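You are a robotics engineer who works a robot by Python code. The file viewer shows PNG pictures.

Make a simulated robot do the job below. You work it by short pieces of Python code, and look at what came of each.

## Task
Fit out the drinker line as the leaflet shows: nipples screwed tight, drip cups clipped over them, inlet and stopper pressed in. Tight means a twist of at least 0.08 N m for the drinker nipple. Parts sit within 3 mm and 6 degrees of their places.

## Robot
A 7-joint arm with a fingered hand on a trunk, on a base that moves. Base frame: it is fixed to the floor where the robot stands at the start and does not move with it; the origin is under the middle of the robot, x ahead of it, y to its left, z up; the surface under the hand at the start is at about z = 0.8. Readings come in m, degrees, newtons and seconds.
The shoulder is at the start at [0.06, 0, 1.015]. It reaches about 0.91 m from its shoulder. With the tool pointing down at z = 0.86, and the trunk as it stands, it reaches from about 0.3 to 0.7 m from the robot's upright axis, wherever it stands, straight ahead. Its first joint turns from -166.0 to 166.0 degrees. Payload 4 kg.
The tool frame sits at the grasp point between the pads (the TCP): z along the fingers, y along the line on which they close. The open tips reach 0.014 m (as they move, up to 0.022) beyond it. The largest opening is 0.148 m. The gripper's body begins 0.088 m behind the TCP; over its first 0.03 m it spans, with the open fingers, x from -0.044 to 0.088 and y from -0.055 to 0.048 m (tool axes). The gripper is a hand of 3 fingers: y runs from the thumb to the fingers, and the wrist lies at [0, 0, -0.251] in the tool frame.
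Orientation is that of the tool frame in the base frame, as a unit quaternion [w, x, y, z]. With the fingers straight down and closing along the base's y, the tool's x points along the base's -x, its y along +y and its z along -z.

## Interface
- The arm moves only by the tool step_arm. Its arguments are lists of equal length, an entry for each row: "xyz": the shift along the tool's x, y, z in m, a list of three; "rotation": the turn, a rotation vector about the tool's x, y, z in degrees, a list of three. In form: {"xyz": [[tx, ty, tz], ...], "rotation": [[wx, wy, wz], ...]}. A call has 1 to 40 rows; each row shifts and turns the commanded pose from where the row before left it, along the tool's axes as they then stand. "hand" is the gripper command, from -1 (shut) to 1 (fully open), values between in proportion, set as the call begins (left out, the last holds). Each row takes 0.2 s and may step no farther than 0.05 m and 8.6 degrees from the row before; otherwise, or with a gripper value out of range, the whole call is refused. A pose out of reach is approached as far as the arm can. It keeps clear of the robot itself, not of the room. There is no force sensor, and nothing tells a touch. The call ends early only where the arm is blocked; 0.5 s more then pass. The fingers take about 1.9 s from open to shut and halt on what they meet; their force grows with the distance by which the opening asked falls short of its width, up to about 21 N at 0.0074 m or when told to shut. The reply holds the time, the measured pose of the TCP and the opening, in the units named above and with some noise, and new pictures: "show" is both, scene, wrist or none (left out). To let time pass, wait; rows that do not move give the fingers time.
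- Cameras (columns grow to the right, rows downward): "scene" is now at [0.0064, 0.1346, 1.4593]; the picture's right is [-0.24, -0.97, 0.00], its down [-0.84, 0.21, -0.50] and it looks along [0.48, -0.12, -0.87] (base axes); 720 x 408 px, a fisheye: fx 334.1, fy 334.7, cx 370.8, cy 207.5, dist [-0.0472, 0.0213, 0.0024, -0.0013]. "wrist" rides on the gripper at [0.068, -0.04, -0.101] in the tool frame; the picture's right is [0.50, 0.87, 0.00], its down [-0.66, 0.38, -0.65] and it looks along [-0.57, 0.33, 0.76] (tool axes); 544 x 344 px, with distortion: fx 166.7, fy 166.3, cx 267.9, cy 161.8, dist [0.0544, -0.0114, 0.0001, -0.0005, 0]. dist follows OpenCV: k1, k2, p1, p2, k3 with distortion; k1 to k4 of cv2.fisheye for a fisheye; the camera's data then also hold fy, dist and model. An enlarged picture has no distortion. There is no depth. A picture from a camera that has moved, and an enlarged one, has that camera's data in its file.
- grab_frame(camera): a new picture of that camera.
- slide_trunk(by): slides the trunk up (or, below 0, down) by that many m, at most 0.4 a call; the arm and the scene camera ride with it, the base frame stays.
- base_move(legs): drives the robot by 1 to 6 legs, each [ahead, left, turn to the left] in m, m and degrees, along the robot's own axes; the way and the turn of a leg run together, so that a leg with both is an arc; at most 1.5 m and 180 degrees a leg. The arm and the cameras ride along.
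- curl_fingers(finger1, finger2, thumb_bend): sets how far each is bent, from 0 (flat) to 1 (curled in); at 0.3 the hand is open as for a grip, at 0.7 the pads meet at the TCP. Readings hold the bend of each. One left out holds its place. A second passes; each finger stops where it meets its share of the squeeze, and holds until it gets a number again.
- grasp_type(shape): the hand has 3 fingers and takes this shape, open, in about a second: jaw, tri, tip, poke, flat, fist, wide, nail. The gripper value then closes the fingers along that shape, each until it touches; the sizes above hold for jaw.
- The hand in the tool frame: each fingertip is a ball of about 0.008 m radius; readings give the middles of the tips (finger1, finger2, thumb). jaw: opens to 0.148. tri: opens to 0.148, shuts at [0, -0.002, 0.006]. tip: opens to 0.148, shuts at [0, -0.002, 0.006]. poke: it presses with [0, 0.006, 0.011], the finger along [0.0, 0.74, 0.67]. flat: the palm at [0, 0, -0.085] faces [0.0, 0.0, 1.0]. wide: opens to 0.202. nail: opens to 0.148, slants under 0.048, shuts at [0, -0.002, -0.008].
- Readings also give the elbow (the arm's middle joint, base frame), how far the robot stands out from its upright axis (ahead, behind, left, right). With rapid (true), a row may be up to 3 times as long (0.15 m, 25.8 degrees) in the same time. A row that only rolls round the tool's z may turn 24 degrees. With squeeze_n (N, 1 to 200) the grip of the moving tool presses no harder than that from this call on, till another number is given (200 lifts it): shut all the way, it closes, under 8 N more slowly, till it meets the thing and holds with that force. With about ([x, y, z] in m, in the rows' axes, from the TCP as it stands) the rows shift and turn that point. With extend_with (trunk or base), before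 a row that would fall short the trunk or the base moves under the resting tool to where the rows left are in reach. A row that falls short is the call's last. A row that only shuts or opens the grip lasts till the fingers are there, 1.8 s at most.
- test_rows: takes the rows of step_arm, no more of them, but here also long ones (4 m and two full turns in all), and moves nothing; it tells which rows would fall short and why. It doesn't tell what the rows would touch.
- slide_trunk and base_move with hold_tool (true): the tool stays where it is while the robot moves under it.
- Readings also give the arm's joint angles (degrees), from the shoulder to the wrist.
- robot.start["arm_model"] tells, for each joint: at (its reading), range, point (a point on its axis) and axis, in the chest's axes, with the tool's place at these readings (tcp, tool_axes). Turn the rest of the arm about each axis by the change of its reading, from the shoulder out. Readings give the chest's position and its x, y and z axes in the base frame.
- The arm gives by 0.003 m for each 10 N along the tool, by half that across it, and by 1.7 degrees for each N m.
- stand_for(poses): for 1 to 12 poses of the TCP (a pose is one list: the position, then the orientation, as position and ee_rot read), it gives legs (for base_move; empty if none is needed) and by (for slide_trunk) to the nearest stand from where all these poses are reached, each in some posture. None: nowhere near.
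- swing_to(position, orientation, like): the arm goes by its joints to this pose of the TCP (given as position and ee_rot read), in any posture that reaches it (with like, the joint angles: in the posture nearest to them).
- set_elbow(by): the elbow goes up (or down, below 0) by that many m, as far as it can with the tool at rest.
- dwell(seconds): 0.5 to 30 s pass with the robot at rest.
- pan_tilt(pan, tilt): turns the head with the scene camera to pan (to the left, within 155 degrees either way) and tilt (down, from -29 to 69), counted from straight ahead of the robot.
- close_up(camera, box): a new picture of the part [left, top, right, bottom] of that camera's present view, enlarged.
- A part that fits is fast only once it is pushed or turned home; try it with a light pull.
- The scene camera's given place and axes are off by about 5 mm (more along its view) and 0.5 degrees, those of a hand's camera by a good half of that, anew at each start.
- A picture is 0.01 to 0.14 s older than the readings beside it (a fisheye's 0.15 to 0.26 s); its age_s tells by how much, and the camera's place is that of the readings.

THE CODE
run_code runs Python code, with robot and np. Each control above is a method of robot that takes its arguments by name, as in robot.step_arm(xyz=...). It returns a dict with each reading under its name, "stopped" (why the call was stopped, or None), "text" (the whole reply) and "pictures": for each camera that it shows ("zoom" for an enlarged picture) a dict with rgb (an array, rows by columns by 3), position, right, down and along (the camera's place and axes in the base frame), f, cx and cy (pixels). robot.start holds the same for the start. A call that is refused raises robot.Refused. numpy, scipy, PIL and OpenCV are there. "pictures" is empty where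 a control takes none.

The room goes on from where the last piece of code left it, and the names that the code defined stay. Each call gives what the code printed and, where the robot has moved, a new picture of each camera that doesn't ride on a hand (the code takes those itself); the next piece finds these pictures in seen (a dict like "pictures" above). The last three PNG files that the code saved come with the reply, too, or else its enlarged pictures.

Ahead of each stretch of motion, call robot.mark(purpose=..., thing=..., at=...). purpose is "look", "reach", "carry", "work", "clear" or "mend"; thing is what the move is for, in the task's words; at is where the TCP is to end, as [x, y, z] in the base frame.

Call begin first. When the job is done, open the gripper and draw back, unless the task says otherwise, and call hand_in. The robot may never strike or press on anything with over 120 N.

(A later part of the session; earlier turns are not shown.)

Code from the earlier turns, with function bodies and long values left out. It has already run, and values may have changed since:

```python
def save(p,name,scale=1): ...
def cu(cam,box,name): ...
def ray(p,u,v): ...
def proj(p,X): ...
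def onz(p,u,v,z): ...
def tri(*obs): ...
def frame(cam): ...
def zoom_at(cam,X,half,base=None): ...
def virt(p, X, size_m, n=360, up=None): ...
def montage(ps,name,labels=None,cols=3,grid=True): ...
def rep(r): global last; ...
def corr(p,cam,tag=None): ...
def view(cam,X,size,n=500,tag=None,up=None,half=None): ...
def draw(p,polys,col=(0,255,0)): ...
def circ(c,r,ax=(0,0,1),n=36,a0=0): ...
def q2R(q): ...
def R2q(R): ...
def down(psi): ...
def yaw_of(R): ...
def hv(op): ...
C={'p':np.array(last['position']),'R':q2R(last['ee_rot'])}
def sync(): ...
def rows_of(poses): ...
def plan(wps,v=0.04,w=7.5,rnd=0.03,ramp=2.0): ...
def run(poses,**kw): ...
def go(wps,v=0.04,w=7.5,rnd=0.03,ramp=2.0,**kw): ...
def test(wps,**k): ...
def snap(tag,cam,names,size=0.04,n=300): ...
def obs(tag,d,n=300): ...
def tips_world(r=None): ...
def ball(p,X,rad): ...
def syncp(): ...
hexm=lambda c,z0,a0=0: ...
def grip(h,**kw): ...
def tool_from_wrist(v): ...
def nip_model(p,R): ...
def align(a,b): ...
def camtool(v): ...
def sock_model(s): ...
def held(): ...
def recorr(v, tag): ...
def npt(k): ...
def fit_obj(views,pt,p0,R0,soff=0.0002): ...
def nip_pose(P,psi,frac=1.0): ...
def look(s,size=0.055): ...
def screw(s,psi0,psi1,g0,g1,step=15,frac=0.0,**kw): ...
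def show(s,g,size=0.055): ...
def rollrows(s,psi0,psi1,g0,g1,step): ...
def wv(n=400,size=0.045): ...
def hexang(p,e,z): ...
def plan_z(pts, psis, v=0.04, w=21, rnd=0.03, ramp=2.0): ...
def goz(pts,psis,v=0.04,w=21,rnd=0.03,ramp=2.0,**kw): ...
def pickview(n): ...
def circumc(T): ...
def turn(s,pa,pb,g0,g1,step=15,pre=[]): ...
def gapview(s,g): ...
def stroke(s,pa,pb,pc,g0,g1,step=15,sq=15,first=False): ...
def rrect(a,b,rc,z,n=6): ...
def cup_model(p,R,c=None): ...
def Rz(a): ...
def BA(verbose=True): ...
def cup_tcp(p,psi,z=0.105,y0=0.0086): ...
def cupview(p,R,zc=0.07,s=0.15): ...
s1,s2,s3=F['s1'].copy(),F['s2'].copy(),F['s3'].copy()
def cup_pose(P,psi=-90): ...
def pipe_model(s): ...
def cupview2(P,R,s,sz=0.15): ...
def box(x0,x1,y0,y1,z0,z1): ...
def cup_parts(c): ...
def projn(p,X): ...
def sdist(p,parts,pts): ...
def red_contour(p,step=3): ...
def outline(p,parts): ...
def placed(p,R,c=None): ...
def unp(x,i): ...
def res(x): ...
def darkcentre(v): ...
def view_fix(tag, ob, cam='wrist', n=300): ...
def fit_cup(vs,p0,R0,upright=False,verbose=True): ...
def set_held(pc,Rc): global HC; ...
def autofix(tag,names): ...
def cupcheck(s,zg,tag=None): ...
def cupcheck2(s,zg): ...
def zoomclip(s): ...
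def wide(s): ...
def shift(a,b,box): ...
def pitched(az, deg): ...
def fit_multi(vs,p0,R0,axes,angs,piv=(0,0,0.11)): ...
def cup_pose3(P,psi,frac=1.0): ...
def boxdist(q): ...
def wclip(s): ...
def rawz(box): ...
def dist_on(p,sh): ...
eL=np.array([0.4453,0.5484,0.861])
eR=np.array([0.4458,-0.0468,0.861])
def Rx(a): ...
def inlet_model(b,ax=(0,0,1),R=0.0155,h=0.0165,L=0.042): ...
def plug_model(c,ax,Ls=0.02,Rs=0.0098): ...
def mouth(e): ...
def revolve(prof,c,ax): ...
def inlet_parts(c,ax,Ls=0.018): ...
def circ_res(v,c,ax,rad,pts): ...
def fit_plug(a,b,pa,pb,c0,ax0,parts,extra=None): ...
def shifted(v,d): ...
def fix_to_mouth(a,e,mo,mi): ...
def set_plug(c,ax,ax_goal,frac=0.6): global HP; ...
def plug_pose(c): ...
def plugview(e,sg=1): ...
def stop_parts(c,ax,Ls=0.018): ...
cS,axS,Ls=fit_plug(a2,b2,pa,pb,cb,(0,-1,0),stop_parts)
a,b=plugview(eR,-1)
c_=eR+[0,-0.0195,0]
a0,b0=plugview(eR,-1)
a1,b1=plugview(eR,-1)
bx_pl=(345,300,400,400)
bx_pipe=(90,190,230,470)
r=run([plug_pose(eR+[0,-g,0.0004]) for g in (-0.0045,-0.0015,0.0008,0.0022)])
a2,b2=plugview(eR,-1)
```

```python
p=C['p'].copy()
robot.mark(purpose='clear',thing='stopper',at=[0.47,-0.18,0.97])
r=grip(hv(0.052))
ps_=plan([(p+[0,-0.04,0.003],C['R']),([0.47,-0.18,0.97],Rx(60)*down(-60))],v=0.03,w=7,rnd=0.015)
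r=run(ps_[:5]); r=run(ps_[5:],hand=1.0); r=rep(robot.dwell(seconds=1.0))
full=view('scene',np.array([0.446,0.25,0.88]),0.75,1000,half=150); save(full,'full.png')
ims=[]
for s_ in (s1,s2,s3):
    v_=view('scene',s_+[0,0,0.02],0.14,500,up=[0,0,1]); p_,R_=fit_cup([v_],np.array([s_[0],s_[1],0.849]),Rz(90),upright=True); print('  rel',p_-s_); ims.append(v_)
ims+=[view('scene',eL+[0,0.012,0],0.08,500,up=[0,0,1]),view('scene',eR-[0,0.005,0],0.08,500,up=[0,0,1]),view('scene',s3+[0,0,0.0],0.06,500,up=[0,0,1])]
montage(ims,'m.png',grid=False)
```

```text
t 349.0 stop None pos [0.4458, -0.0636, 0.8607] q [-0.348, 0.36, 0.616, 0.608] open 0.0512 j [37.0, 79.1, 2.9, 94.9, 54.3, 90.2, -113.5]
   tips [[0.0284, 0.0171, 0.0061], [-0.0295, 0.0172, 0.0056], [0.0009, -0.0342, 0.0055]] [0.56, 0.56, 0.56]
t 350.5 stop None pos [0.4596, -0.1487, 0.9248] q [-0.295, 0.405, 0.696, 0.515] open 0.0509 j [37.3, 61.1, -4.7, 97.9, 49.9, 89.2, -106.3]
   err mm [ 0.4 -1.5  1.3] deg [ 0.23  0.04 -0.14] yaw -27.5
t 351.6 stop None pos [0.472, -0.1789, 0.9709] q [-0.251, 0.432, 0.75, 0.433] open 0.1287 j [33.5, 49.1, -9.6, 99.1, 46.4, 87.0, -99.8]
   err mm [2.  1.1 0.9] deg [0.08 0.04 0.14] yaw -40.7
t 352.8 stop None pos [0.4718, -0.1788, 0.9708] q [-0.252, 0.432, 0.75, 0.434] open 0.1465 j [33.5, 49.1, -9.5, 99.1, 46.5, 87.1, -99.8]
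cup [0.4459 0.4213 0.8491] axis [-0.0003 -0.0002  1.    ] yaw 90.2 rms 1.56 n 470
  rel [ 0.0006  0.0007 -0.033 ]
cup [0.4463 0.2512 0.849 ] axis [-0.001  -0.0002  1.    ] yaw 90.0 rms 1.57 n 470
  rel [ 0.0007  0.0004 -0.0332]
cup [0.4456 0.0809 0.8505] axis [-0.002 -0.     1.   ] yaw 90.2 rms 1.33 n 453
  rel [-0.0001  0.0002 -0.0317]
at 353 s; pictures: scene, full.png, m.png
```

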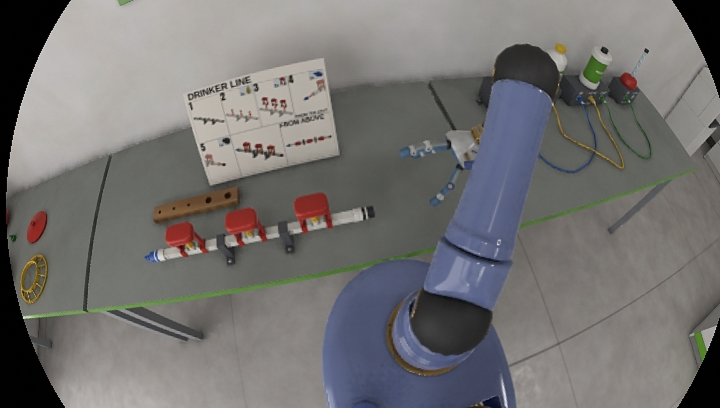

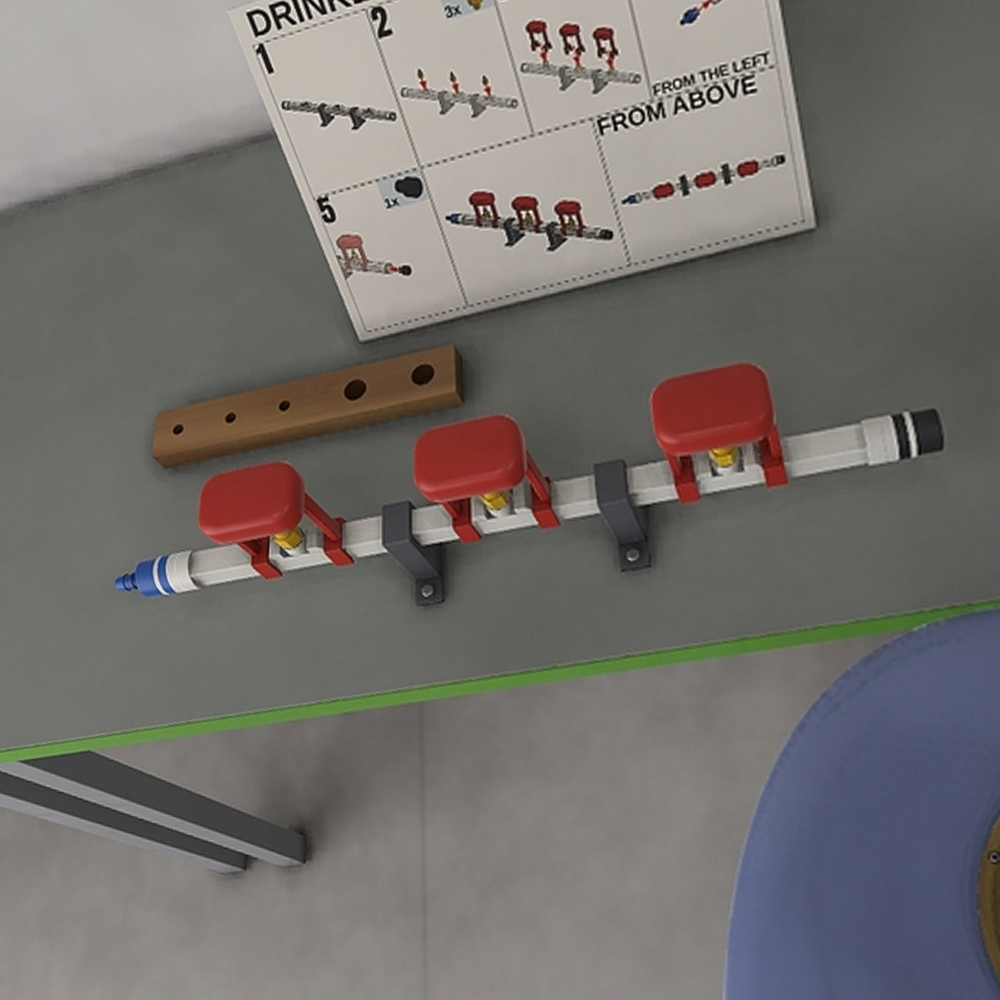

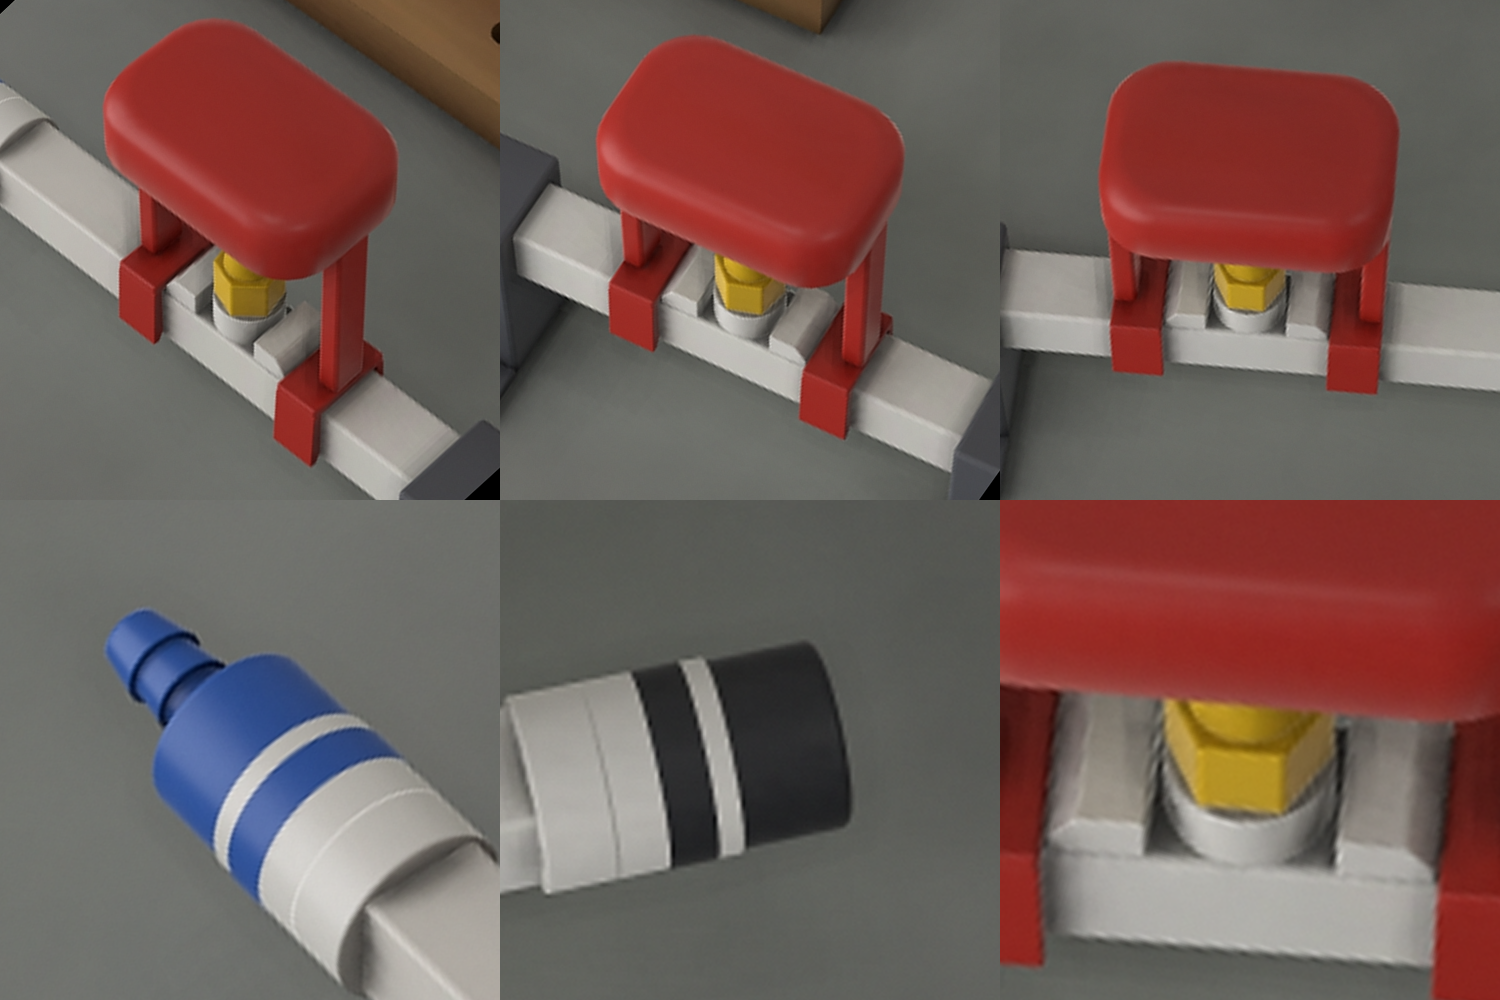

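Request:
hand_in()

```text
Handed in.
```

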